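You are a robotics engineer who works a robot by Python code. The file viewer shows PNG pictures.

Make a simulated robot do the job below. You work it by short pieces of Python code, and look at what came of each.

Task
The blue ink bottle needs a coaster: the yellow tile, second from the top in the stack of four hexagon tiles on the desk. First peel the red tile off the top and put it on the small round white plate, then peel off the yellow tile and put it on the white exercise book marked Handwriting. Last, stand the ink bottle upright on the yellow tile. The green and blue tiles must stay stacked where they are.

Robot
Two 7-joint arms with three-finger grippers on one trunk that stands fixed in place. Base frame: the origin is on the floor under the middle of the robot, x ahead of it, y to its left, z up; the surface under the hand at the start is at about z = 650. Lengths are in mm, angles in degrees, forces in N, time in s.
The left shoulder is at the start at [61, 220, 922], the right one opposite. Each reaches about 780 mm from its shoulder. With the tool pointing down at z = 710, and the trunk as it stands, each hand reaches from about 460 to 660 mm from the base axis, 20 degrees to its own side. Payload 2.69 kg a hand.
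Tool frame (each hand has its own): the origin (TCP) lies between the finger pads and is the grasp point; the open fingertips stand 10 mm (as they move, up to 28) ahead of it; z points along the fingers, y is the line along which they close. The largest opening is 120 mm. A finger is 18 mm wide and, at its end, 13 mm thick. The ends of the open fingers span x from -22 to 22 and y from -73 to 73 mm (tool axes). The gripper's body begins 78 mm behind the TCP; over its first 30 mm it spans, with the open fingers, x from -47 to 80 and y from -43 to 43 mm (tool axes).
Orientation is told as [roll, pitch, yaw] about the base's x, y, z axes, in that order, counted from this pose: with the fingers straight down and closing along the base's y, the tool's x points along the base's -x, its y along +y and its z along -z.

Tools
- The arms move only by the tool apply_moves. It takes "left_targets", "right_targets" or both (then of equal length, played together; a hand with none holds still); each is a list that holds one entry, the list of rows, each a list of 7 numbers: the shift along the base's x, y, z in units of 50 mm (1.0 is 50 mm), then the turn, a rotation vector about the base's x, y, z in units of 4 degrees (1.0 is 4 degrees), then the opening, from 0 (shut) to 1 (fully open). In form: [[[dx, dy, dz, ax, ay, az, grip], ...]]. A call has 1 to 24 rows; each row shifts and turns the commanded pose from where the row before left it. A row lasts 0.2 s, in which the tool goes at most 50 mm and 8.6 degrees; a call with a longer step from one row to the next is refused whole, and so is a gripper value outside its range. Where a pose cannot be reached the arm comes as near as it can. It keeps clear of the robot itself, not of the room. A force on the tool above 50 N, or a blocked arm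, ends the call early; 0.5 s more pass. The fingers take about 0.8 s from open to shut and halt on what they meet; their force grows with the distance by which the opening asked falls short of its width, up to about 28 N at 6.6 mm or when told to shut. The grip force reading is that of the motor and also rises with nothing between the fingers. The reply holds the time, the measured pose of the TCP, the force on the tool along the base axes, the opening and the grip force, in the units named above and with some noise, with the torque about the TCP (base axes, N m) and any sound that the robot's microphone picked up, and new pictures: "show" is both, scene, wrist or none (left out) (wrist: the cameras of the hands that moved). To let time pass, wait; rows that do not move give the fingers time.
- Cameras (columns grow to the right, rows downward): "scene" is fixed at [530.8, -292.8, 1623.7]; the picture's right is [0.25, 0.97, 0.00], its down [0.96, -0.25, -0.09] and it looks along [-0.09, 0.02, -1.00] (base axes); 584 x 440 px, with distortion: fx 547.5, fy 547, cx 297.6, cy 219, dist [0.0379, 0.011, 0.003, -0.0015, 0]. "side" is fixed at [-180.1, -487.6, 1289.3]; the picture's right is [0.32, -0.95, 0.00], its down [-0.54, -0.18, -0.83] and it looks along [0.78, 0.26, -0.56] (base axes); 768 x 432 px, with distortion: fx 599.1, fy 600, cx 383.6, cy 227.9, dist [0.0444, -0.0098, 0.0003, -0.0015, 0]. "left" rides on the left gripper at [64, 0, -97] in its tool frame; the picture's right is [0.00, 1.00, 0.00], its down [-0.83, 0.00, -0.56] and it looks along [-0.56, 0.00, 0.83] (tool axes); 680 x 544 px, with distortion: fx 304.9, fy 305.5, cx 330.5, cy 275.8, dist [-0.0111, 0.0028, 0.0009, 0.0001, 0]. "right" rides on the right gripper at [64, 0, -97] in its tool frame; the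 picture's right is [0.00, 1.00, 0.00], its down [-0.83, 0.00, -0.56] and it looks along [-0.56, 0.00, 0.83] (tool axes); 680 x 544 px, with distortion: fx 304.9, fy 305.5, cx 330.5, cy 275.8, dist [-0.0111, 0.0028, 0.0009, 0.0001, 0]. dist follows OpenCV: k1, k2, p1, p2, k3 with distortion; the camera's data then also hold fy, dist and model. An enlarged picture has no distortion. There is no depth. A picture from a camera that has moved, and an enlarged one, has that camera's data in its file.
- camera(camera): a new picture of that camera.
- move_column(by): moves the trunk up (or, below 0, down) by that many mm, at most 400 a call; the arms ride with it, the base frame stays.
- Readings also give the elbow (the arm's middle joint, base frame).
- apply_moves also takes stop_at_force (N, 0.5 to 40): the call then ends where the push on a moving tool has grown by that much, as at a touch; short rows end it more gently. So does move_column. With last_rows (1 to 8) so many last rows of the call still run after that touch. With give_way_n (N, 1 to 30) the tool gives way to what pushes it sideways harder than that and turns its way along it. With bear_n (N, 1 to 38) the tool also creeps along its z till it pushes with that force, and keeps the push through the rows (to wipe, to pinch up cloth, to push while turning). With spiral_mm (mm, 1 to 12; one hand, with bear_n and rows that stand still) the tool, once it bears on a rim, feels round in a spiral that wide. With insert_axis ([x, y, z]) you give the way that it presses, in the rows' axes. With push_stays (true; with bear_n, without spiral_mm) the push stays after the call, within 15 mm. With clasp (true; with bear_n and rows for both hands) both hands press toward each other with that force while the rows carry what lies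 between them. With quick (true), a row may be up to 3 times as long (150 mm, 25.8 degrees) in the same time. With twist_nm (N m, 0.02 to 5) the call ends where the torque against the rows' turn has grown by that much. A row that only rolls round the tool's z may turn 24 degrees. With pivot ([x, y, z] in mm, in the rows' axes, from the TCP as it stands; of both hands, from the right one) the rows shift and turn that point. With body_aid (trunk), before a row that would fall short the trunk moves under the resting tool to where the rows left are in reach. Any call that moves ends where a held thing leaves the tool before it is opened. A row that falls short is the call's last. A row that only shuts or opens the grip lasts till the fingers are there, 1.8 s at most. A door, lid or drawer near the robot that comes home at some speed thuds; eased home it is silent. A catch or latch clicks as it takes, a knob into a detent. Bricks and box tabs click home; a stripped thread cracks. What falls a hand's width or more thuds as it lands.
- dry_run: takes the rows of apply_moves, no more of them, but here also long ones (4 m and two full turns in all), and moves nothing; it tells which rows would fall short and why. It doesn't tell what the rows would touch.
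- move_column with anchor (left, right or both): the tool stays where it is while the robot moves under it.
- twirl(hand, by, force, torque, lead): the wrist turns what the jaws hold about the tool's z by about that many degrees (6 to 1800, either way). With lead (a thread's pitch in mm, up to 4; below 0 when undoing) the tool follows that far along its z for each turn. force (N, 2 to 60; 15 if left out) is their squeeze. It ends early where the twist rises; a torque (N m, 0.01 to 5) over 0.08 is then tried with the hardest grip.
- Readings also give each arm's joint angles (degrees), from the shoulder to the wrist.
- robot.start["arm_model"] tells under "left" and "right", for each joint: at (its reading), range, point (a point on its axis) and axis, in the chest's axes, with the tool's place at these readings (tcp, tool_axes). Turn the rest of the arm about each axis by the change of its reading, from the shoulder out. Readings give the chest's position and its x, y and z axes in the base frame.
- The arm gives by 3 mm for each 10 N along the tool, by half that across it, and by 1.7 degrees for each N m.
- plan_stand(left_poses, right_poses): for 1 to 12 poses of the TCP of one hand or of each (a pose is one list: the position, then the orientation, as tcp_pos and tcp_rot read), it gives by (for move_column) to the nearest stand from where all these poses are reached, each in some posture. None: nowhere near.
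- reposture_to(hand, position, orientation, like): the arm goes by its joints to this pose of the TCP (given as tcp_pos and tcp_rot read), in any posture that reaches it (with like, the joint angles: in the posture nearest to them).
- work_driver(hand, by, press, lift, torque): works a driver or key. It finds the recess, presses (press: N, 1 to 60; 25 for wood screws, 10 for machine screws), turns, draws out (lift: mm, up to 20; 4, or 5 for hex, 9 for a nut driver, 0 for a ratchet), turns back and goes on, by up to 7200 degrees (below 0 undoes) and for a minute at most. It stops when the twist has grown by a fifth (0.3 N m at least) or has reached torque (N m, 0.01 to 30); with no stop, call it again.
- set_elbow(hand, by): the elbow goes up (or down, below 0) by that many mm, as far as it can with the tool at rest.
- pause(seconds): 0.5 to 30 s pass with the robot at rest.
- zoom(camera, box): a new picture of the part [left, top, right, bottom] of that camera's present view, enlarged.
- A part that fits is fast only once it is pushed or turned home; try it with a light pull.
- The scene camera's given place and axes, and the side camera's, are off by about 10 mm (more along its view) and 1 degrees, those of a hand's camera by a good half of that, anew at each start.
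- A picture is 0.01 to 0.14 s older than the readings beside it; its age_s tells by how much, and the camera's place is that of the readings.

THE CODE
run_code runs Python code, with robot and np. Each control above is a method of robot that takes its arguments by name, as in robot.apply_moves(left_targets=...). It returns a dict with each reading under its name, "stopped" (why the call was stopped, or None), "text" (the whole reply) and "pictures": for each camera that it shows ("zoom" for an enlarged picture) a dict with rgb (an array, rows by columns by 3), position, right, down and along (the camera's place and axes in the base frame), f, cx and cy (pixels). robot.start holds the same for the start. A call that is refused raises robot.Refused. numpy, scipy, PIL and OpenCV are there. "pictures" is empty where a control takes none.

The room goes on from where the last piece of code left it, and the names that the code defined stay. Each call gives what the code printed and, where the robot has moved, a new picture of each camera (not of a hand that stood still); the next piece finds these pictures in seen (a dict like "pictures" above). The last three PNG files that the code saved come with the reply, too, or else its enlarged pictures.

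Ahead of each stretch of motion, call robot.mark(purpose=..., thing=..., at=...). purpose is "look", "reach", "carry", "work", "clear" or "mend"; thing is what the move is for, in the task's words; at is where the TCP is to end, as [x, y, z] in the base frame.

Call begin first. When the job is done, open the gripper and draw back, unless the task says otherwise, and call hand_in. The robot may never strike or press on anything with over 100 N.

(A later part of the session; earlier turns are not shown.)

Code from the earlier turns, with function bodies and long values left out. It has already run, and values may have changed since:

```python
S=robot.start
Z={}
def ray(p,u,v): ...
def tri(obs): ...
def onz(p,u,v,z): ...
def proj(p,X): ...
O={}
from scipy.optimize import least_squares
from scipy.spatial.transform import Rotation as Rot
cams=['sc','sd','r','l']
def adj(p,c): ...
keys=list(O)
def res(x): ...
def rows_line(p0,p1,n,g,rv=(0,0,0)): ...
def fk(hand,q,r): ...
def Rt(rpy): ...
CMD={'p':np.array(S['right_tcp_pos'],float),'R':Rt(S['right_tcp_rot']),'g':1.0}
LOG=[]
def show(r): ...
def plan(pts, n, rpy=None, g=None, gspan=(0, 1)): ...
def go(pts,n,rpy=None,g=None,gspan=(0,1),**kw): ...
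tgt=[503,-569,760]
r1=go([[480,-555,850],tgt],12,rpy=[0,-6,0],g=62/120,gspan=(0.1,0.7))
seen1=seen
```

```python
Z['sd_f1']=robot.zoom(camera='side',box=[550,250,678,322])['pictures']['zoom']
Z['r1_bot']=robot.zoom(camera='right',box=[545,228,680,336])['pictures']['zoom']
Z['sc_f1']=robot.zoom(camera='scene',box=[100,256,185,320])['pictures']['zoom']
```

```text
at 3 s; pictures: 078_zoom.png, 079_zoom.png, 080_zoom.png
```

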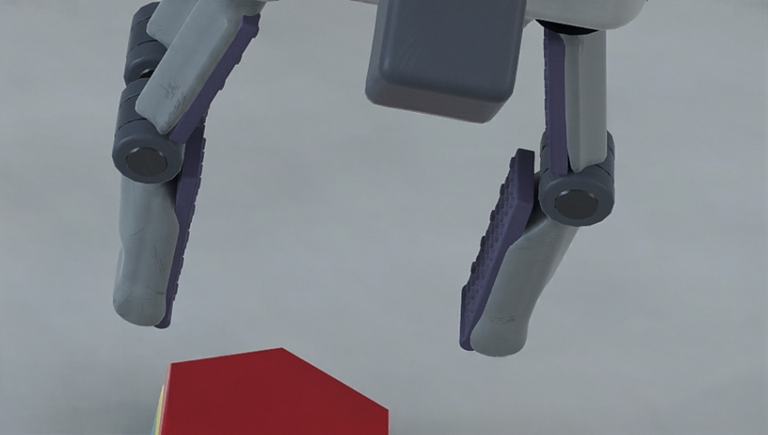

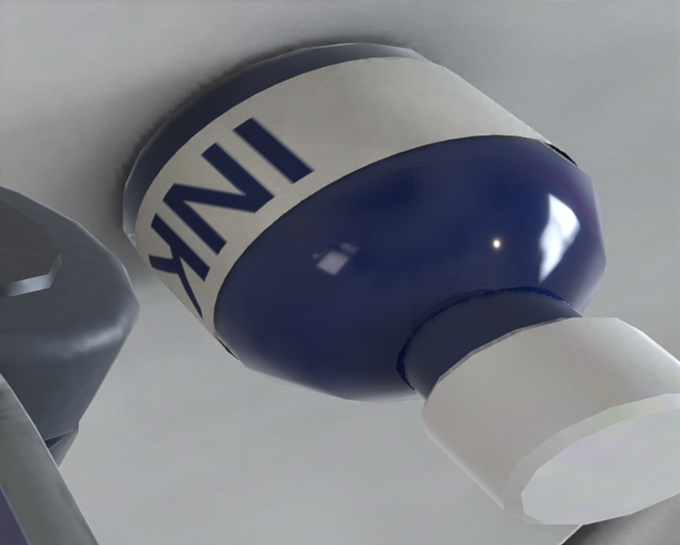

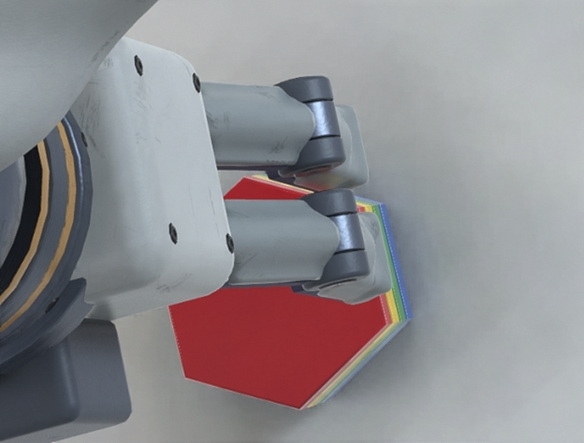

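```python
R0=np.diag([-1.,1,-1])
camT=np.array([64,0,-97.]);a_=np.radians(33.9)
def toolpose(r): return np.array(r['right_tcp_pos'],float),Rt(r['right_tcp_rot']).as_matrix()@R0
for r,n in((S,'r_stack'),(r1,'r1_stack')):
    t,R=toolpose(r);p=Z[n];print(R.T@(p['position']-t),R.T@p['right'],R.T@p['along'])
rc=robot.camera(camera='right');print({k:v for k,v in rc.items() if k!='pictures'},{a:b for a,b in rc['pictures']['right'].items() if a!='rgb'})
print({a:b for a,b in seen1['right'].items() if a!='rgb'})
```

```text
[ 62.9330505   -2.76704139 -95.70530098] [3.20331125e-03 1.00000178e+00 1.49080804e-04] [-0.55464861  0.00165223  0.83206769]
[ 6.47279373e+01  7.37305719e-02 -9.60330604e+01] [0.00791557 0.99998299 0.00106919] [-0.55604028  0.00357504  0.83124179]
{'stopped': None, 'text': 'taken', 'taken': ''} {'position': array([ 428.1, -568.6,  848. ]), 'right': array([-0.0041,  1.    , -0.0036]), 'down': array([0.7707, 0.0055, 0.6372]), 'along': array([ 6.372e-01, -1.000e-04, -7.708e-01]), 'f': 304.9, 'cx': 330.5, 'cy': 275.8, 'fy': 305.5, 'dist': array([-0.0111,  0.0028,  0.0009,  0.0001,  0.    ]), 'model': 'radial', 'age_s': 0.025}
{'position': array([ 428.1, -568.6,  848. ]), 'right': array([-0.0041,  1.    , -0.0036]), 'down': array([0.7707, 0.0055, 0.6372]), 'along': array([ 6.372e-01, -1.000e-04, -7.708e-01]), 'f': 304.9, 'cx': 330.5, 'cy': 275.8, 'fy': 305.5, 'dist': array([-0.0111,  0.0028,  0.0009,  0.0001,  0.    ]), 'model': 'radial', 'age_s': 0.025}
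at 3 s; pictures: none, as the robot has not moved
```

```python
a_=np.arctan2(0.5561,0.8311)
nomR=dict(position=camT,right=np.array([0,1.,0]),down=np.array([-np.cos(a_),0,-np.sin(a_)]),along=np.array([-np.sin(a_),0,np.cos(a_)]))
ST={'0':S,'1':r1}   # hand states
hx1=[(337,93),(558,220),(536,439),(340,529),(142,438),(116,220)]
for i in range(6):
    O['h%d'%i]=O['h%d'%i][:3]+[('r1_stack',*hx1[i])]
O['b0']=O['b0'][:2]+[('r1_stack',340,17)]
O['b1']=O['b1'][:3]+[('r1_stack',537,137)]
O['b5']=[('r1_stack',143,137),('sd_stack',495,343),('r_stack',205,171)]
# finger observations: (state, zoom, corner, u, v)
F=[('0','r_f1','T+',414,152),('0','r_f1','T-',513,403),('0','r_f2','A+',252,63),('0','r_f2','A-',177,268),('0','r_f2','B+',148,335),('0','r_f2','B-',91,495),
   ('1','r1_f1','T+',418,111),('1','r1_f1','T-',459,352),('1','r1_f2','A+',213,47),('1','r1_f2','A-',182,250),('1','r1_f2','B+',169,316),('1','r1_f2','B-',145,477),
   ('0','sd_f','T+',583,363),('0','sd_f','A+',107,307),('1','sd_f1','T+',459,349),('1','sd_f1','T-',462,286),('1','sd_f1','A+',169,329)]
def solve(verbose=True):
    global keys,sts,camof,sol
    keys=list(O);sts=list(ST);ns=len(sts)
    X0=np.array([tri([(Z[n],u,v) for n,u,v in O[k]])[0] for k in keys])
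    def unpack(x):
        C=x[:24].reshape(4,6);E=x[24:24+6*ns].reshape(ns,6);i=24+6*ns
        fp=x[i:i+3];zt=x[i+3:i+3+ns];do=x[i+3+ns:i+3+2*ns];X=x[i+3+2*ns:].reshape(-1,3)
        TP={}
        for j,s_ in enumerate(sts):
            t,R=toolpose(ST[s_]);TP[s_]=(t+E[j,:3],Rot.from_rotvec(np.radians(E[j,3:])).as_matrix()@R)
        hc=adj(nomR,C[2]);cache={}
        def cam(n):
            if n in cache:return cache[n]
            c=n.split('_')[0]
            if c[0]=='r':
                t,R=TP[c[1:] or '0'];q=dict(Z[n]);q['position']=t+R@hc['position']
                for a in('right','down','along'):q[a]=R@hc[a]
            else:q=adj(Z[n],C[cams.index(c)])
            cache[n]=q;return q
        return C,E,fp,zt,do,X,TP,cam,hc
    def res(x):
        C,E,fp,zt,do,X,TP,cam,hc=unpack(x);r=[]
        for k,P in zip(keys,X):
            for n,u,v in O[k]:r+=list((proj(cam(n),P)-[u,v])/(1.5 if k[0] in 'hky' else 3))
        b,w,c=fp
        for s_,n,k,u,v in F:
            j=sts.index(s_);o=(ST[s_]['right_opening']+do[j])/2+b
            P=np.array([{'T':0,'A':c,'B':-c}[k[0]]+(w if k[1]=='+' else -w),-o if k[0]=='T' else o,zt[j]])
            t,R=TP[s_];r+=list((proj(cam(n),t+R@P)-[u,v])/(3 if n[0]=='r' else 2))
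        r+=list((C/np.array([[8]*3+[.7]*3]*2+[[4]*3+[.5]*3]*2)).ravel())
        r+=list((E/np.array([.5]*3+[.12]*3)).ravel())+list(do/0.3)
        r+=[(b-0.7)/1,(w-8.8)/.5,(c+w-22)/.5,(zt[0]-10)/.7]
        hz=np.array([X[keys.index('h%d'%i)][2] for i in range(6)]);r+=list((hz-hz.mean())/0.2)
        return np.array(r)
    x0=np.r_[np.zeros(24+6*ns),0.7,8.8,13,10,[25]*(ns-1),np.zeros(ns),X0.ravel()]
    s=least_squares(res,x0);sol=unpack(s.x);C,E,fp,zt,do,X,TP,camof,hc=sol
    cov=np.linalg.inv(s.jac.T@s.jac);sd_=np.sqrt(np.diag(cov))
    print('cost',s.cost,len(s.fun)-len(x0));print(C.round(2));print(E.round(2));print('b,w,c',fp.round(2),'zt',zt.round(2),do.round(2))
    for j,(k,P) in enumerate(zip(keys,X)):print(k,P.round(1),sd_[len(x0)-3*len(keys)+3*j:][:3].round(1))
    H=np.array([X[keys.index('h%d'%i)] for i in range(6)]);c=H.mean(0)
    print('hex centre',c.round(2),'R',np.linalg.norm(H-c,axis=1).mean(),'ang',(np.degrees(np.arctan2((H-c)[:,1],(H-c)[:,0]))+30)%60-30)
    for j,s_ in enumerate(sts):
        t,R=TP[s_];print('tip centre',s_,(t+R@[0,0,zt[j]]).round(2))
solve()
```

```text
cost 26.048351233059226 96
[[ 0.83  0.09  7.1  -0.21 -0.65 -0.37]
 [ 0.2   6.86  2.15 -0.33  0.92  0.06]
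 [-5.81  1.71 19.02  0.17  0.04 -0.02]
 [ 0.53  1.63  3.79  0.08 -0.17 -0.09]]
[[ 0.03 -0.1  -0.07  0.   -0.03 -0.02]
 [-0.04  0.05 -0.03 -0.04  0.03  0.04]]
b,w,c [ 0.32  9.39 12.94] zt [ 9.6  26.12] [-0.04  0.02]
h0 [ 488.4 -570.   677.4] [0.7 0.5 1.1]
h1 [ 503.1 -544.5  677.4] [0.7 0.5 1.1]
h2 [ 532.9 -544.6  677.5] [0.8 0.6 1.1]
h3 [ 547.5 -570.3  677.4] [0.8 0.6 1.1]
h4 [ 532.9 -596.   677.4] [0.8 0.6 1.1]
h5 [ 503.1 -596.   677.4] [0.7 0.6 1.1]
b0 [ 488.  -570.3  651. ] [0.9 0.6 1.5]
b1 [ 503.1 -544.4  650.8] [0.9 0.6 1.4]
plate [ 427.2 -370.5  659.6] [1.4 1.1 2.5]
cap [ 567.3 -370.6  710.9] [1.8 1.1 2.3]
k0 [ 384.6 -223.1  671.9] [1.5 1.4 2.1]
k1 [400.4 -44.9 670.6] [1.9 2.1 5. ]
k2 [646.7 -67.1 672. ] [2.4 2.  2.8]
k3 [ 631.  -245.5  672.9] [1.9 1.4 2.3]
b5 [ 503.3 -596.2  650.5] [1.1 0.7 1.7]
hex centre [ 517.99 -570.23  677.41] R 29.662595672462164 ang [-0.36316368 -0.04625246 -0.15275082 -0.11581253  0.06851413 -0.00135801]
tip centre 0 [ 330.75 -453.82  978.24]
tip centre 1 [ 504.79 -569.12  732.98]
at 3 s; pictures: none, as the robot has not moved
```

```python
tgt=np.array([515.6,-570.3,701.5])
off=CMD['p']-np.array(r1['right_tcp_pos']);print(off)
robot.mark(purpose='reach',thing='red tile',at=[515.6,-570.3,700])
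r2=go([[514,-570.3,735],tgt+off],7,rpy=[0,-5,0],g=60/120)
if r2:
    Z['r2_stack']=robot.zoom(camera='right',box=[225,165,435,333])['pictures']['zoom']
    Z['sd_f2']=robot.zoom(camera='side',box=[545,296,645,356])['pictures']['zoom']
```

```text
[0.8 0.1 1. ]
stopped None
t 4.5
right_tcp_pos [515.9, -570.5, 701.8]
right_tcp_rot [-0.1, -5.0, -0.1]
right_contact_force [0.2, -0.5, -0.5]
right_ft_torque [-0.04, -0.01, -0.01]
right_opening 61.4
right_finger_force 0.0
right_joint angles [127.2, 27.0, -67.5, 26.8, 68.7, -80.6, -51.8]
right_elbow [307.6, -375.3, 938.2]
chest position [44.9, 0.1, 933.0]
* right joints allow a turn about the tool's z of [220.0, -130.0]
at 5 s; pictures: scene, right, side, 084_zoom.png, 085_zoom.png
```

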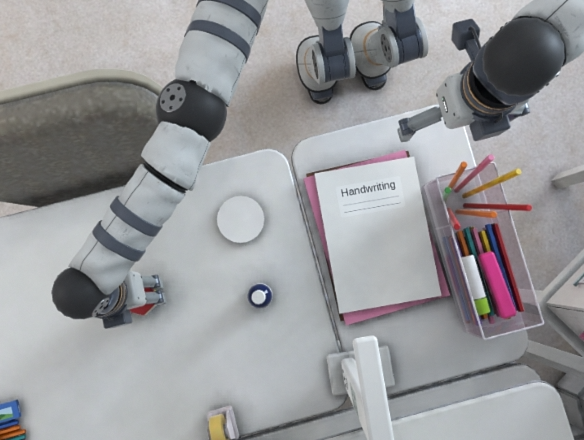

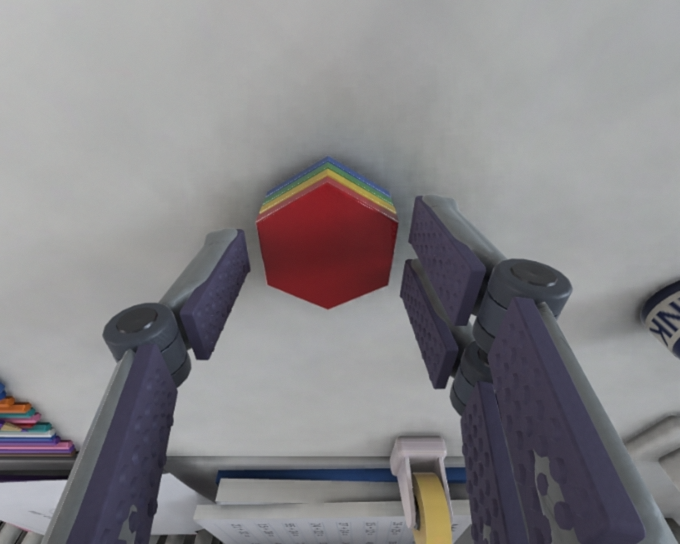

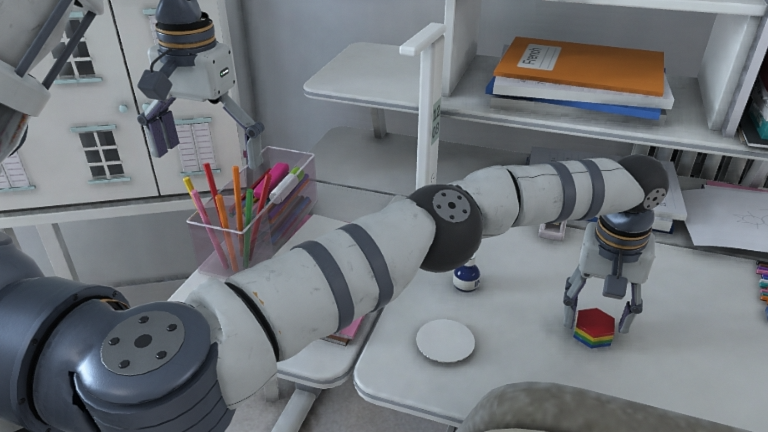

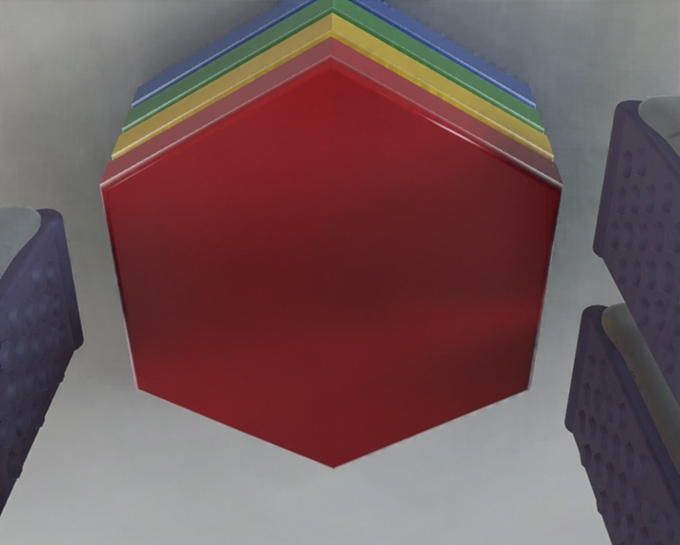

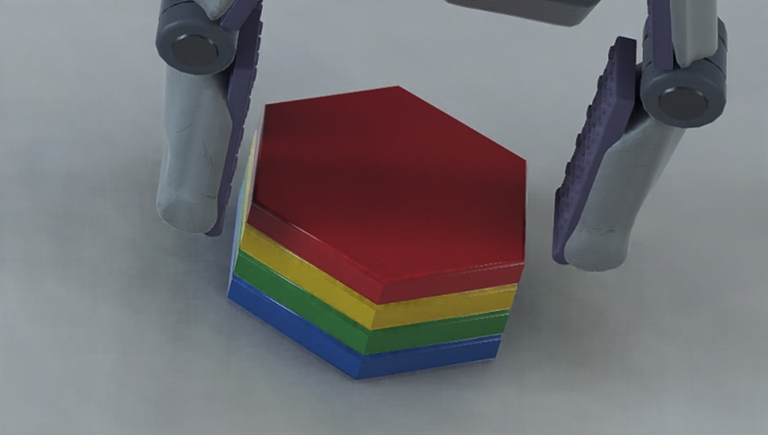

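```python
ST['2']=r2
hx2=[(331,56),(563,185),(530,390),(334,468),(137,389),(100,185)]
for i in range(6):O['h%d'%i].append(('r2_stack',*hx2[i]))
O['b1'].append(('r2_stack',531,86));O['b5'].append(('r2_stack',137,87))
Z['r2_f1']=Z['r1_f1'];Z['r2_f2']=Z['r1_f2']
F+=[('2',n.replace('r1','r2'),k,u,v) for s_,n,k,u,v in F if n.startswith('r1')]
F+=[('2','sd_f2','T+',552,264),('2','sd_f2','T-',556,189),('2','sd_f2','A+',221,237)]
solve()
```

```text
cost 30.84011367315654 129
[[ 1.310e+00  2.900e-01  8.010e+00 -2.000e-01 -6.600e-01 -3.400e-01]
 [-5.000e-01  6.570e+00  1.810e+00 -3.300e-01  8.600e-01  9.000e-02]
 [-5.560e+00  1.690e+00  1.902e+01  1.500e-01 -6.000e-02 -1.000e-02]
 [ 6.700e-01  2.020e+00  3.890e+00  1.100e-01 -2.000e-01 -6.000e-02]]
[[ 0.03 -0.08 -0.09  0.01 -0.02  0.  ]
 [ 0.48  0.03 -0.09 -0.05 -0.01  0.06]
 [-0.53 -0.01  0.08  0.   -0.   -0.03]]
b,w,c [ 0.38  9.45 12.96] zt [ 9.62 26.14 26.2 ] [-0.02 -0.02  0.03]
h0 [ 489.1 -570.1  677.1] [0.5 0.4 0.9]
h1 [ 503.9 -544.5  677.1] [0.5 0.4 0.9]
h2 [ 533.7 -544.6  677.1] [0.6 0.4 0.9]
h3 [ 548.4 -570.3  677.1] [0.6 0.4 0.9]
h4 [ 533.8 -596.   677.1] [0.6 0.4 0.9]
h5 [ 503.9 -596.1  677. ] [0.5 0.4 0.9]
b0 [ 488.7 -570.3  650.7] [0.7 0.5 1.4]
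b1 [ 503.8 -544.3  650.5] [0.6 0.4 1.2]
plate [ 427.8 -370.3  659.2] [1.3 1.  2.4]
cap [ 568.  -370.3  710.7] [1.7 1.  2.2]
k0 [ 385.1 -222.8  671.4] [1.4 1.3 2. ]
k1 [400.8 -44.3 670.3] [1.8 2.  4.9]
k2 [647.4 -66.5 671.8] [2.3 1.9 2.7]
k3 [ 631.7 -245.1  672.6] [1.8 1.3 2.2]
b5 [ 504.  -596.3  650.2] [0.8 0.5 1.6]
hex centre [ 518.8  -570.25  677.07] R 29.71277604012864 ang [-0.29758459  0.01597016 -0.23485316 -0.09176054  0.16013955 -0.0236915 ]
tip centre 0 [ 330.75 -453.8   978.2 ]
tip centre 1 [ 505.33 -569.14  732.9 ]
tip centre 2 [ 517.66 -570.56  675.78]
at 5 s; pictures: none, as the robot has not moved
```

```python
robot.mark(purpose='reach',thing='red tile',at=[516.5,-570.3,700])
d=np.array([0.8,0.3,-1.8])
rows=[list(d/100)+[0,0,0,57/120],list(d/100)+[0,0,0,53.5/120],[0]*6+[50/120],[0]*6+[47/120],[0]*6+[47/120]]
r3=robot.apply_moves(right_targets=[[[float(a) for a in r] for r in rows]]);CMD['p']+=d;CMD['g']=47/120;show(r3);print(CMD['p'])
Z['r3_stack']=robot.zoom(camera='right',box=[225,150,435,318])['pictures']['zoom']
Z['sd_f3']=robot.zoom(camera='side',box=[545,296,645,356])['pictures']['zoom']
```

```text
stopped None
t 6.3
right_tcp_pos [516.1, -571.7, 701.4]
right_tcp_rot [0.0, -4.9, -0.1]
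right_contact_force [-0.2, -0.4, 2.7]
right_ft_torque [-0.01, -0.03, -0.01]
right_opening 52.3
right_finger_force 18.0
right_joint angles [126.2, 28.8, -67.2, 22.9, 68.6, -81.5, -49.9]
right_elbow [304.9, -384.2, 934.0]
chest position [44.7, 0.2, 933.1]
* right_mean force [0.15, 0.28, 2.12]
* right joints allow a turn about the tool's z of [220.0, -130.0]
[ 517.2 -569.9  700.7]
at 6 s; pictures: scene, right, side, 088_zoom.png, 089_zoom.png
```

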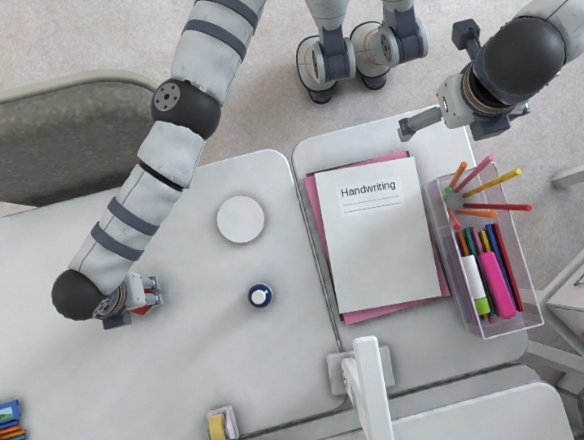

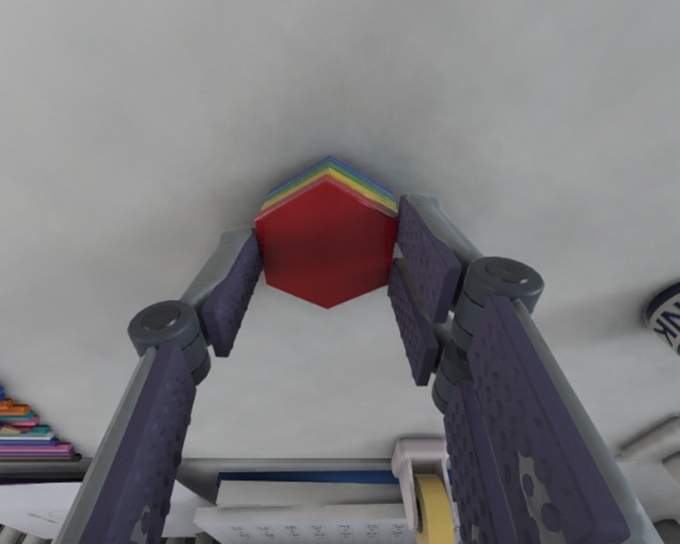

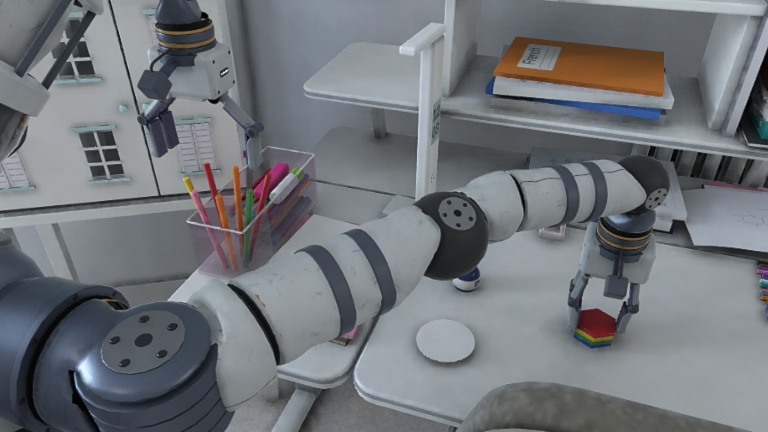

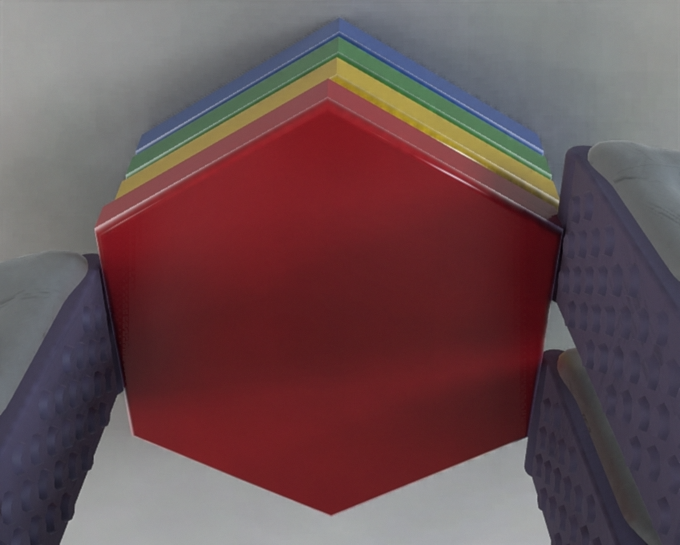

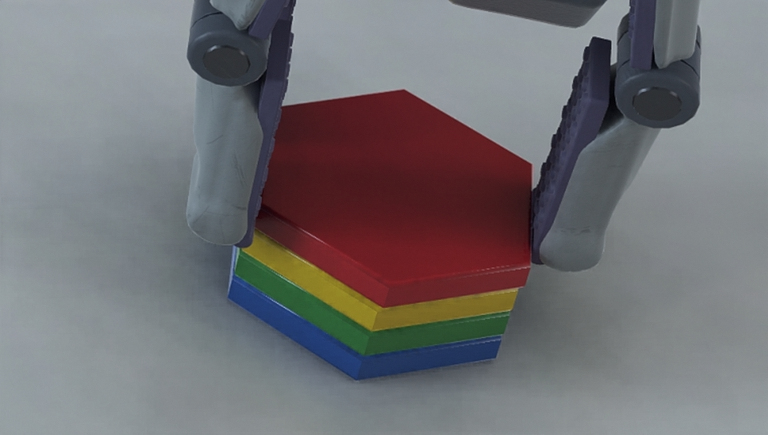

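```python
robot.mark(purpose='carry',thing='red tile',at=[425.5,-370.5,690])
p=CMD['p'].copy()
r4=go([p+[-1,1,20],p+[-12,16,32]],6)
if r4:
    Z['r4_stack']=robot.zoom(camera='right',box=[205,140,445,332])['pictures']['zoom']
    Z['sd_f4']=robot.zoom(camera='side',box=[520,276,670,360])['pictures']['zoom']
    Z['sd_pl']=robot.zoom(camera='side',box=[390,310,502,373])['pictures']['zoom']
```

```text
stopped None
t 8.0
right_tcp_pos [505.1, -554.0, 730.3]
right_tcp_rot [-0.1, -4.9, -0.1]
right_contact_force [-0.4, -0.7, 0.6]
right_ft_torque [0.0, -0.01, 0.01]
right_opening 52.3
right_finger_force 18.4
right_joint angles [133.4, 18.3, -71.3, 44.0, 69.6, -80.8, -59.3]
right_elbow [323.4, -336.0, 968.3]
chest position [43.2, 0.5, 931.6]
* right joints allow a turn about the tool's z of [230.0, -120.0]
at 8 s; pictures: scene, right, side, 093_zoom.png, 094_zoom.png, 095_zoom.png
```

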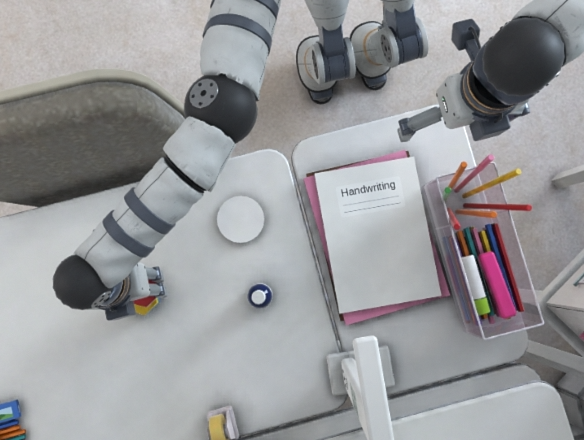

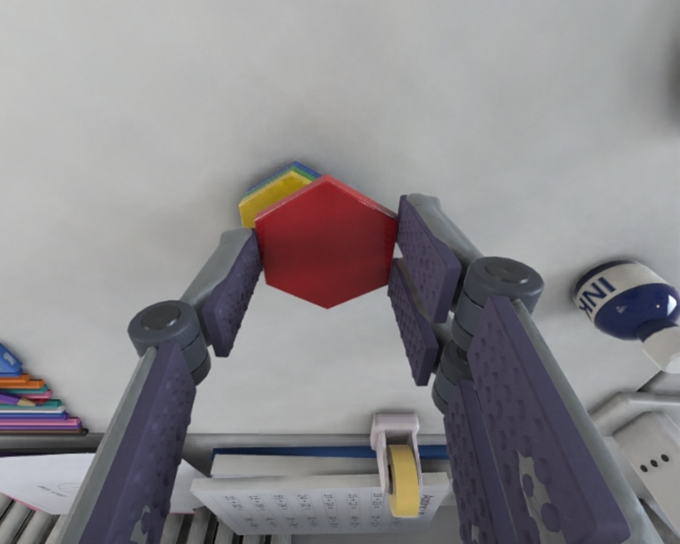

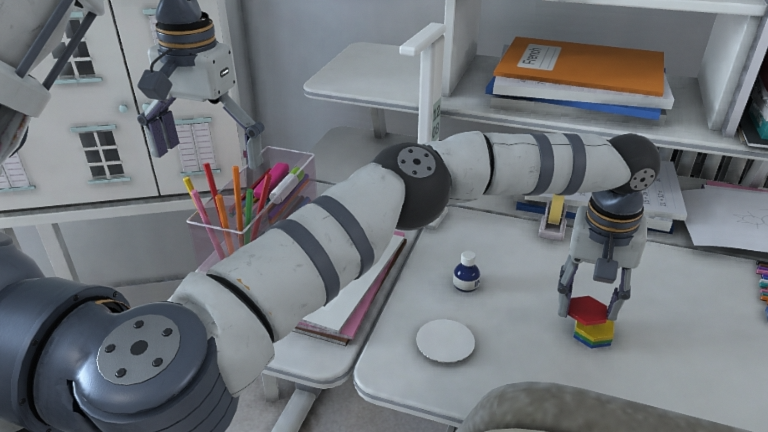

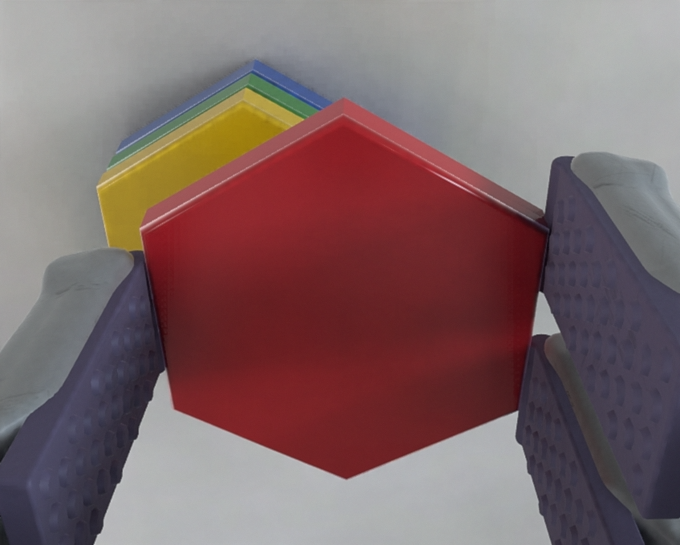

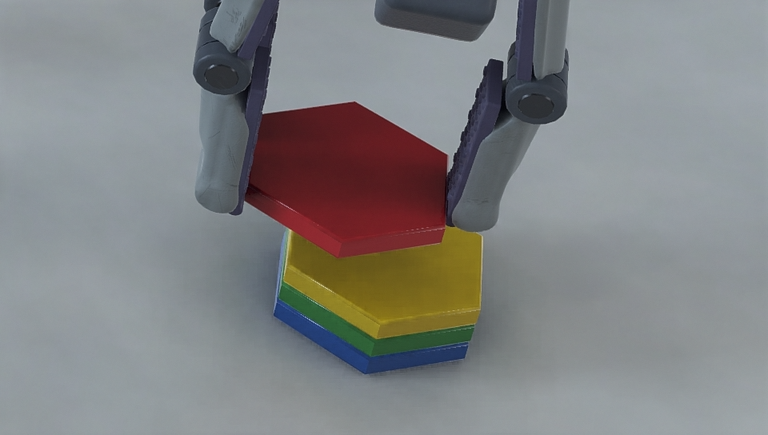

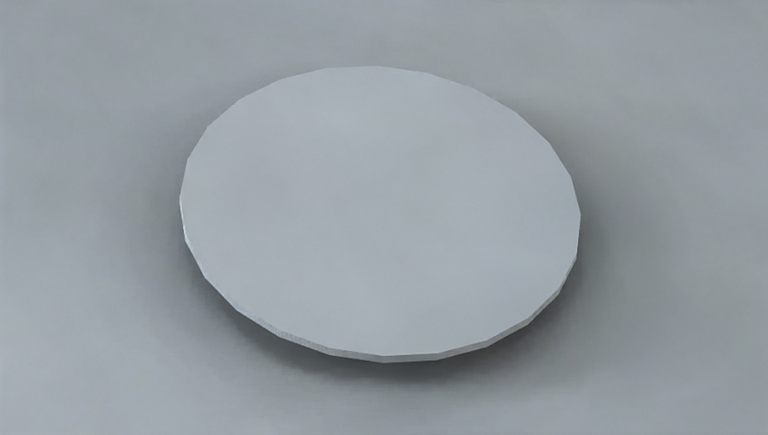

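```python
robot.mark(purpose='carry',thing='red tile',at=[425.5,-370.5,690])
r5=go([[470,-470,750],[426,-370.3,745],[426,-370.3,699]],12)
if r5 and not r5['stopped']:
    Z['r5_pl']=robot.zoom(camera='right',box=[180,110,480,350])['pictures']['zoom']
def touch(dz,n,f=3):
    rows=[[0,0,-dz/n/50,0,0,0,CMD['g']]]*n
    r=robot.apply_moves(right_targets=[rows],stop_at_force=f)
    CMD['p']=CMD['p']+[0,0,-dz]
    if r['stopped']:CMD['p']=np.array(r['right_tcp_pos'],float)
    show(r);return r
if r5 and not r5['stopped']:
    r6=touch(13,9)
    Z['sd_6']=robot.zoom(camera='side',box=[380,300,522,380])['pictures']['zoom']
```

```text
stopped None
t 10.8
right_tcp_pos [425.4, -370.9, 699.7]
right_tcp_rot [-0.1, -4.8, -0.1]
right_contact_force [-0.2, -0.1, 0.1]
right_ft_torque [-0.01, 0.0, 0.0]
right_opening 52.3
right_finger_force 18.9
right_joint angles [148.5, -19.4, -56.1, 107.5, 75.0, -60.0, -77.4]
right_elbow [319.5, -142.3, 1039.5]
chest position [43.6, 0.1, 932.5]
* right joints allow a turn about the tool's z of [60.0, -120.0]
stopped stopped in row 9 (right hand): the force on the tool changed by as much as was asked; the commanded pose now lies on the row's line, as far along as the tool got
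t 13.1
right_tcp_pos [426.2, -370.9, 691.8]
right_tcp_rot [-0.1, -4.9, -0.1]
right_contact_force [-0.6, 0.4, 0.6]
right_ft_torque [0.01, -0.04, -0.01]
right_opening 52.3
right_finger_force 18.7
right_joint angles [150.5, -17.2, -52.0, 107.4, 73.1, -55.7, -77.0]
right_elbow [318.8, -154.6, 1046.7]
chest position [43.7, 0.1, 932.1]
* right joints allow a turn about the tool's z of [100.0, -120.0]
* stopped in row 9 (right hand) the force on the tool changed by as much as was asked; the commanded pose now lies on the row's line, as far along as the tool got
at 13 s; pictures: scene, right, side, 099_zoom.png, 101_zoom.png
```

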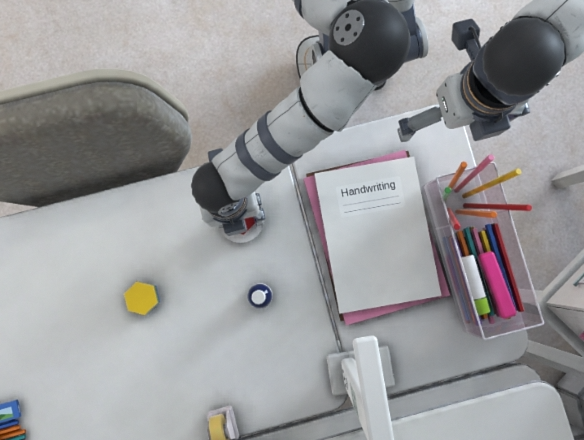

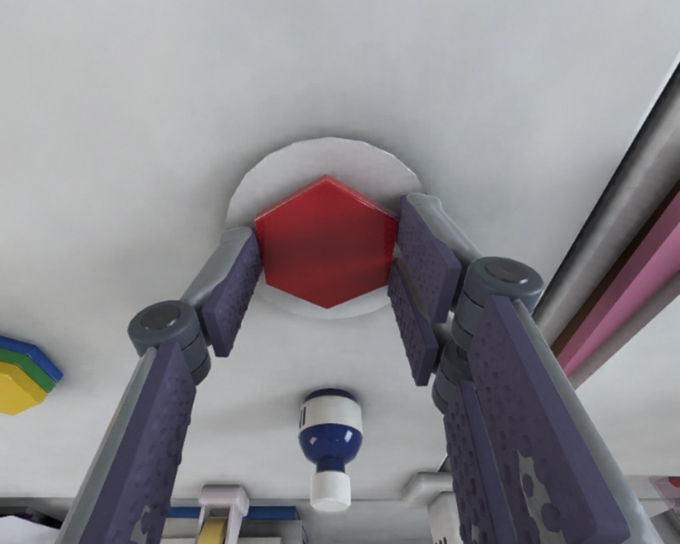

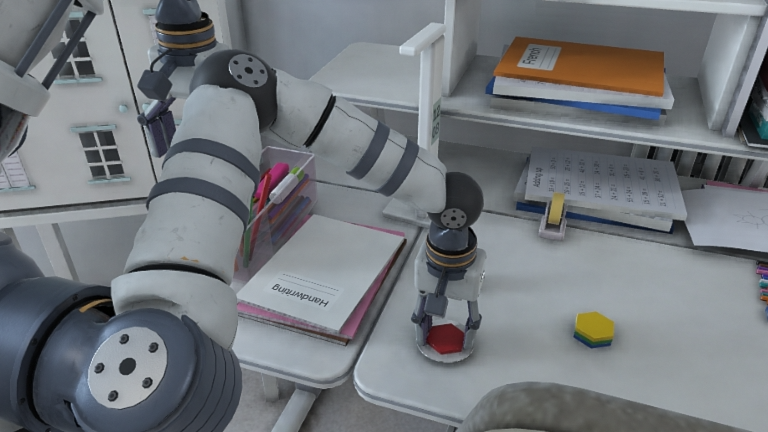

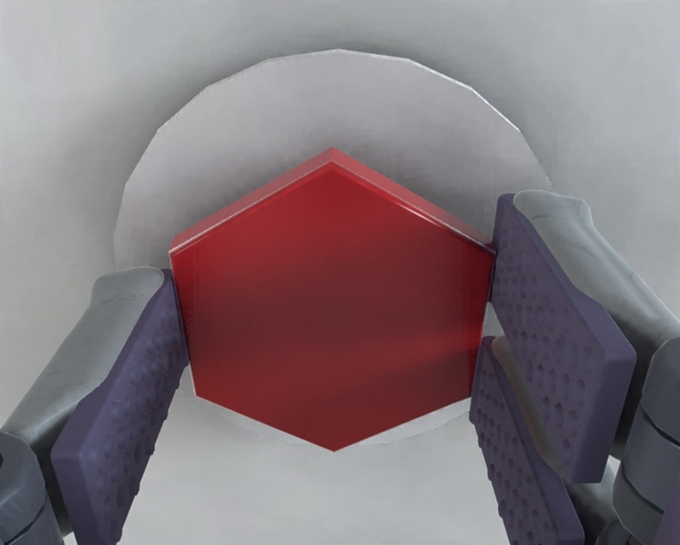

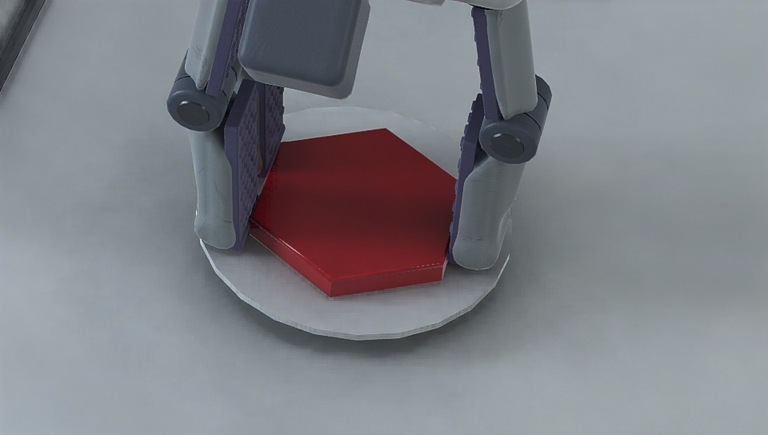

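```python
Z['r6_bot']=robot.zoom(camera='right',box=[245,380,415,516])['pictures']['zoom']
robot.mark(purpose='clear',thing='red tile',at=[428,-375,718])
r=robot.apply_moves(right_targets=[[[0,0,0,0,0,0,62/120]]]);CMD['g']=62/120;show(r)
if r['right_opening']>58:
    CMD['p']=(np.array(r['right_tcp_pos'])+np.array(r6['right_tcp_pos']))/2
    p=CMD['p'].copy()
    robot.mark(purpose='reach',thing='yellow tile',at=[516,-570.3,694])
    r7=go([p+[0,0,45],p+[0,0,65],[512,-569,765],[515.5,-570.3,745],[516,-570.3,695.5]],16,rpy=[0,-6,0])
    if r7:
        Z['r7_stack']=robot.zoom(camera='right',box=[225,150,435,318])['pictures']['zoom']
        Z['sd_f7']=robot.zoom(camera='side',box=[545,296,645,356])['pictures']['zoom']
```

```text
stopped None
t 13.8
right_tcp_pos [426.1, -370.9, 691.8]
right_tcp_rot [-0.1, -4.9, -0.1]
right_contact_force [-0.3, -0.2, -0.4]
right_ft_torque [-0.02, 0.0, 0.0]
right_opening 62.3
right_finger_force 0.0
right_joint angles [150.5, -17.2, -52.0, 107.5, 73.1, -55.7, -77.0]
right_elbow [318.8, -154.6, 1046.7]
chest position [43.7, 0.1, 932.1]
* right_mean force [0.07, 0.4, 0.24]
* right joints allow a turn about the tool's z of [100.0, -120.0]
stopped None
t 17.4
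right_tcp_pos [515.6, -571.6, 693.2]
right_tcp_rot [0.0, -5.7, 0.0]
right_contact_force [0.2, -0.3, 0.7]
right_ft_torque [-0.03, -0.01, -0.01]
right_opening 62.3
right_finger_force 0.1
right_joint angles [129.7, 27.7, -56.9, 29.1, 57.8, -76.4, -52.0]
right_elbow [305.7, -376.2, 941.5]
chest position [43.4, -0.4, 931.8]
* right joints allow a turn about the tool's z of [220.0, -120.0]
at 17 s; pictures: scene, right, side, 103_zoom.png, 107_zoom.png, 108_zoom.png
```

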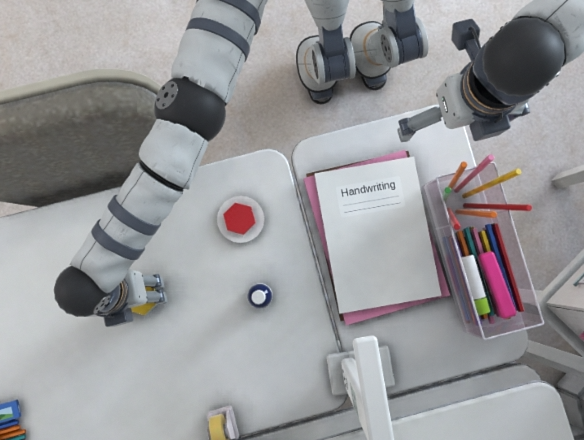

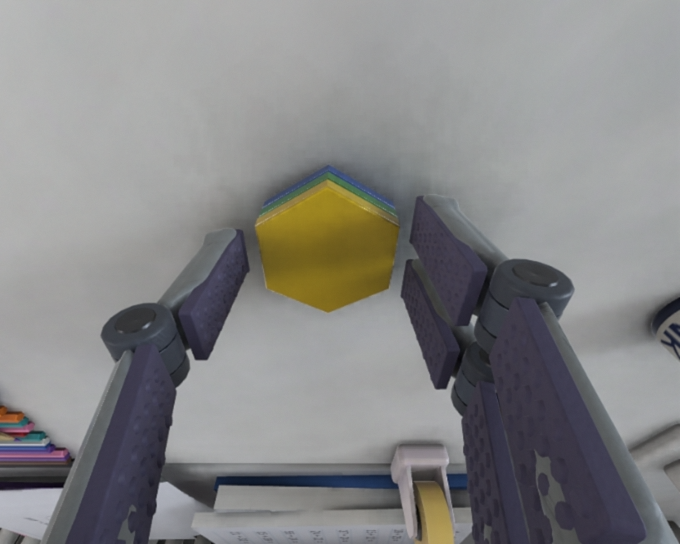

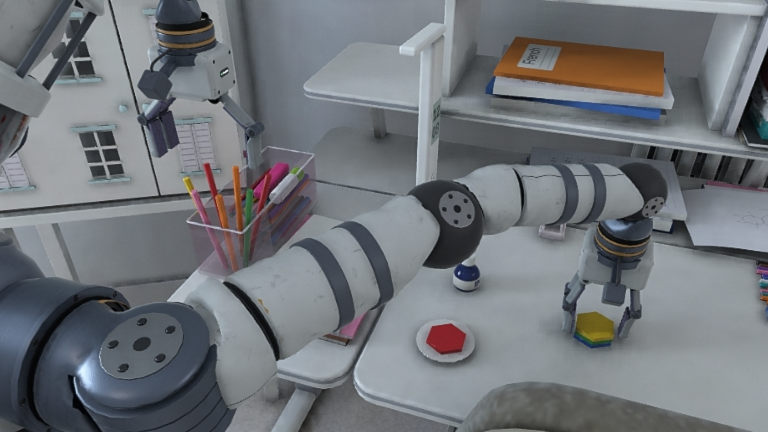

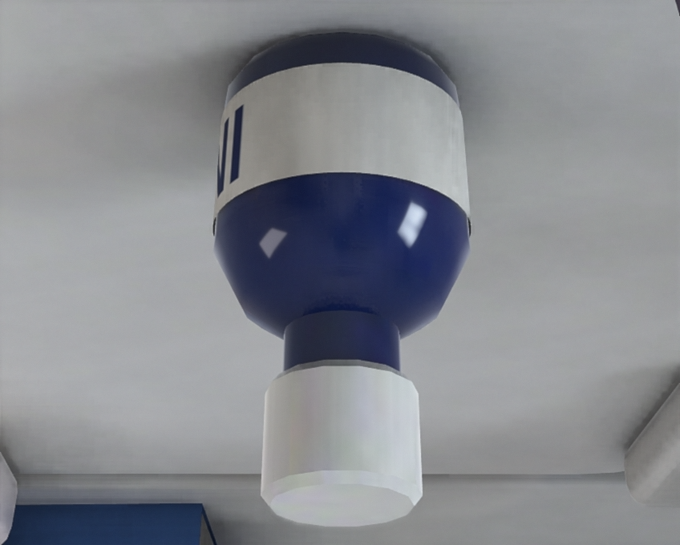

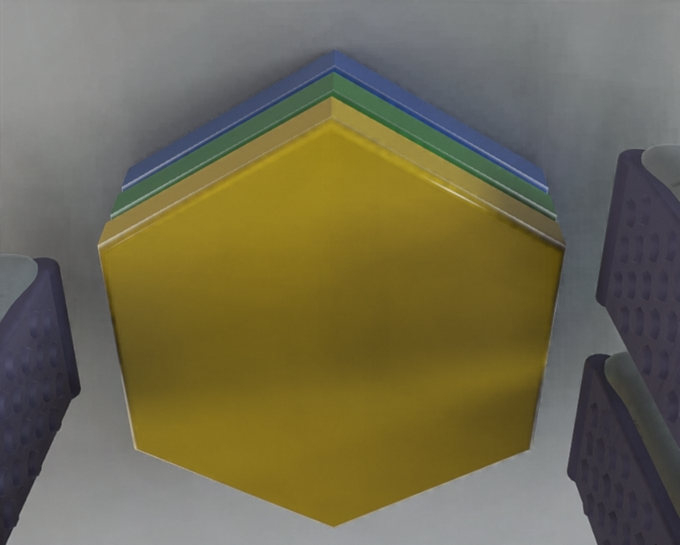

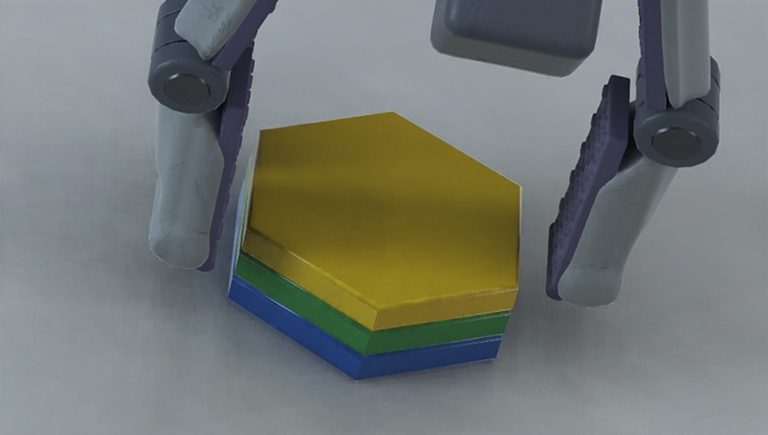

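```python
robot.mark(purpose='reach',thing='yellow tile',at=[516,-571,693.5])
rows=[[0.]*6+[g/120] for g in (57,53.5,50,47,47)]
r8=robot.apply_moves(right_targets=[rows]);CMD['g']=47/120;show(r8)
Z['r8_stack']=robot.zoom(camera='right',box=[225,150,435,318])['pictures']['zoom']
Z['sd_f8']=robot.zoom(camera='side',box=[545,296,645,356])['pictures']['zoom']
p=CMD['p'].copy()
for e in ([515,-150],[515,-175],[535,-185],[550,-160]):
    rows,Q,_,_=plan([p+[-1,1,70],[480,-480,810],[480,-300,790],e+[790],e+[712]],22)
    print(e,robot.dry_run(right_targets=[rows])['text'])
```

```text
stopped None
t 19.2
right_tcp_pos [515.2, -571.8, 693.0]
right_tcp_rot [0.0, -5.8, 0.0]
right_contact_force [-0.2, 0.0, 0.5]
right_ft_torque [0.02, 0.01, -0.01]
right_opening 52.1
right_finger_force 17.7
right_joint angles [130.1, 27.3, -56.8, 30.4, 57.9, -75.8, -52.7]
right_elbow [308.6, -374.3, 945.5]
chest position [43.4, -0.4, 931.8]
* right_mean force [-0.2, 0.03, -0.03]
* right joints allow a turn about the tool's z of [220.0, -120.0]
[515, -150] every row is in reach
[515, -175] every row is in reach
[535, -185] every row is in reach
[550, -160] every row is in reach
at 19 s; pictures: scene, right, side, 111_zoom.png, 112_zoom.png
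```

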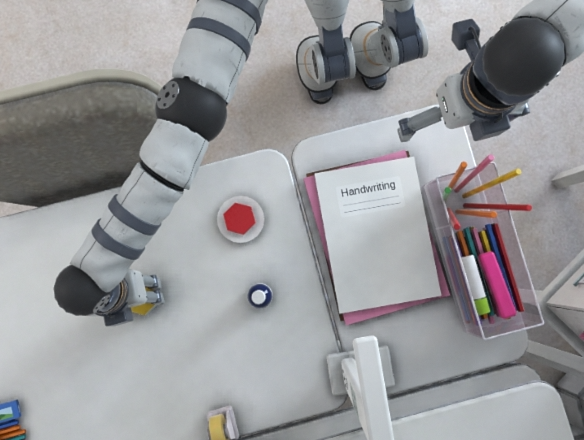

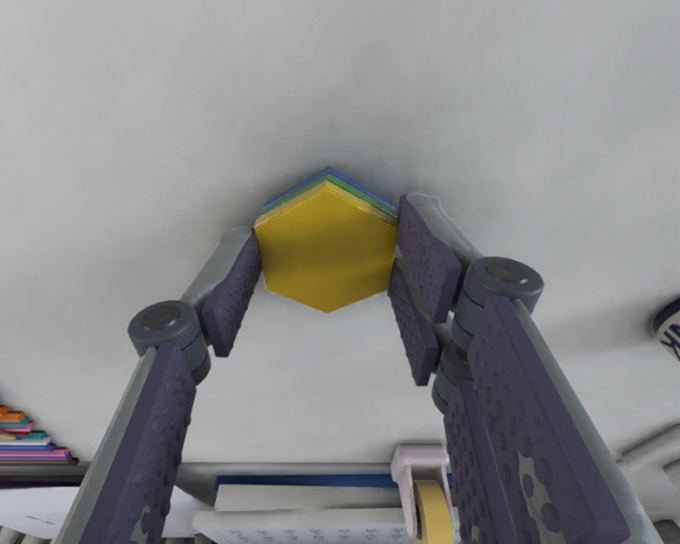

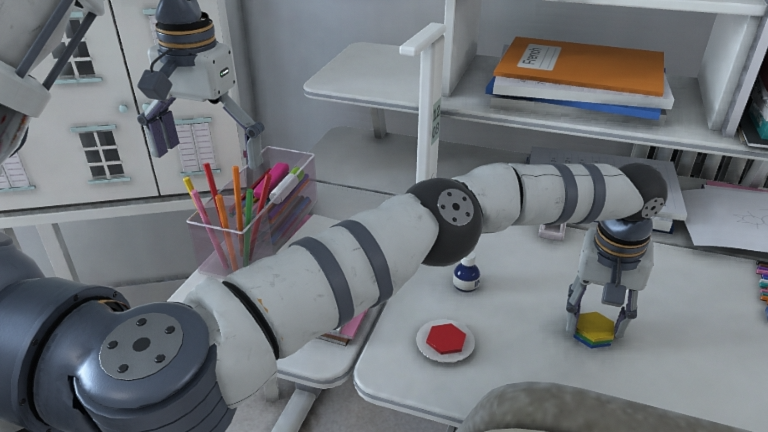

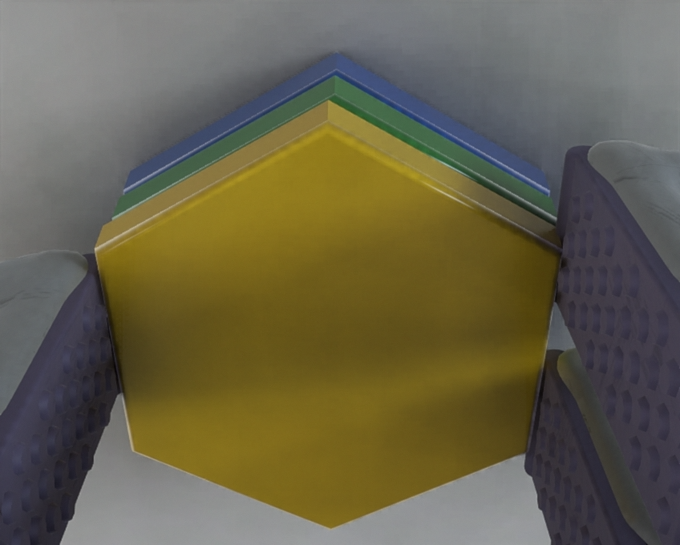

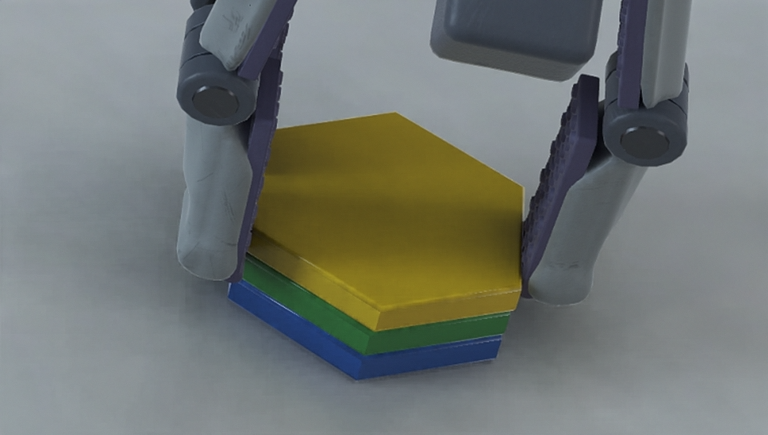

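```python
robot.mark(purpose='carry',thing='yellow tile',at=[525,-155,702])
p=CMD['p'].copy()
r9=go([p+[-1,1,22],p+[-6,16,35]],6)
if r9:
    Z['sd_f9']=robot.zoom(camera='side',box=[520,276,670,360])['pictures']['zoom']
    print(r9['left_tcp_pos'],r9['left_elbow'])
    print(robot.dry_run(left_targets=[rows_line([0,0,0],[-10,190,0],8,1.0)])['text'])
```

```text
stopped None
t 20.9
right_tcp_pos [511.8, -555.8, 728.9]
right_tcp_rot [0.0, -5.8, 0.0]
right_contact_force [0.0, -0.6, -1.1]
right_ft_torque [0.04, -0.04, 0.01]
right_opening 52.1
right_finger_force 18.2
right_joint angles [136.4, 20.8, -61.6, 41.7, 59.5, -76.6, -56.6]
right_elbow [319.8, -348.1, 976.7]
chest position [44.1, 0.0, 932.9]
* right joints allow a turn about the tool's z of [230.0, -120.0]
[403.5, -46.7, 922.0] [263.3, 184.4, 1135.2]
every row is in reach
at 21 s; pictures: scene, right, side, 120_zoom.png
```

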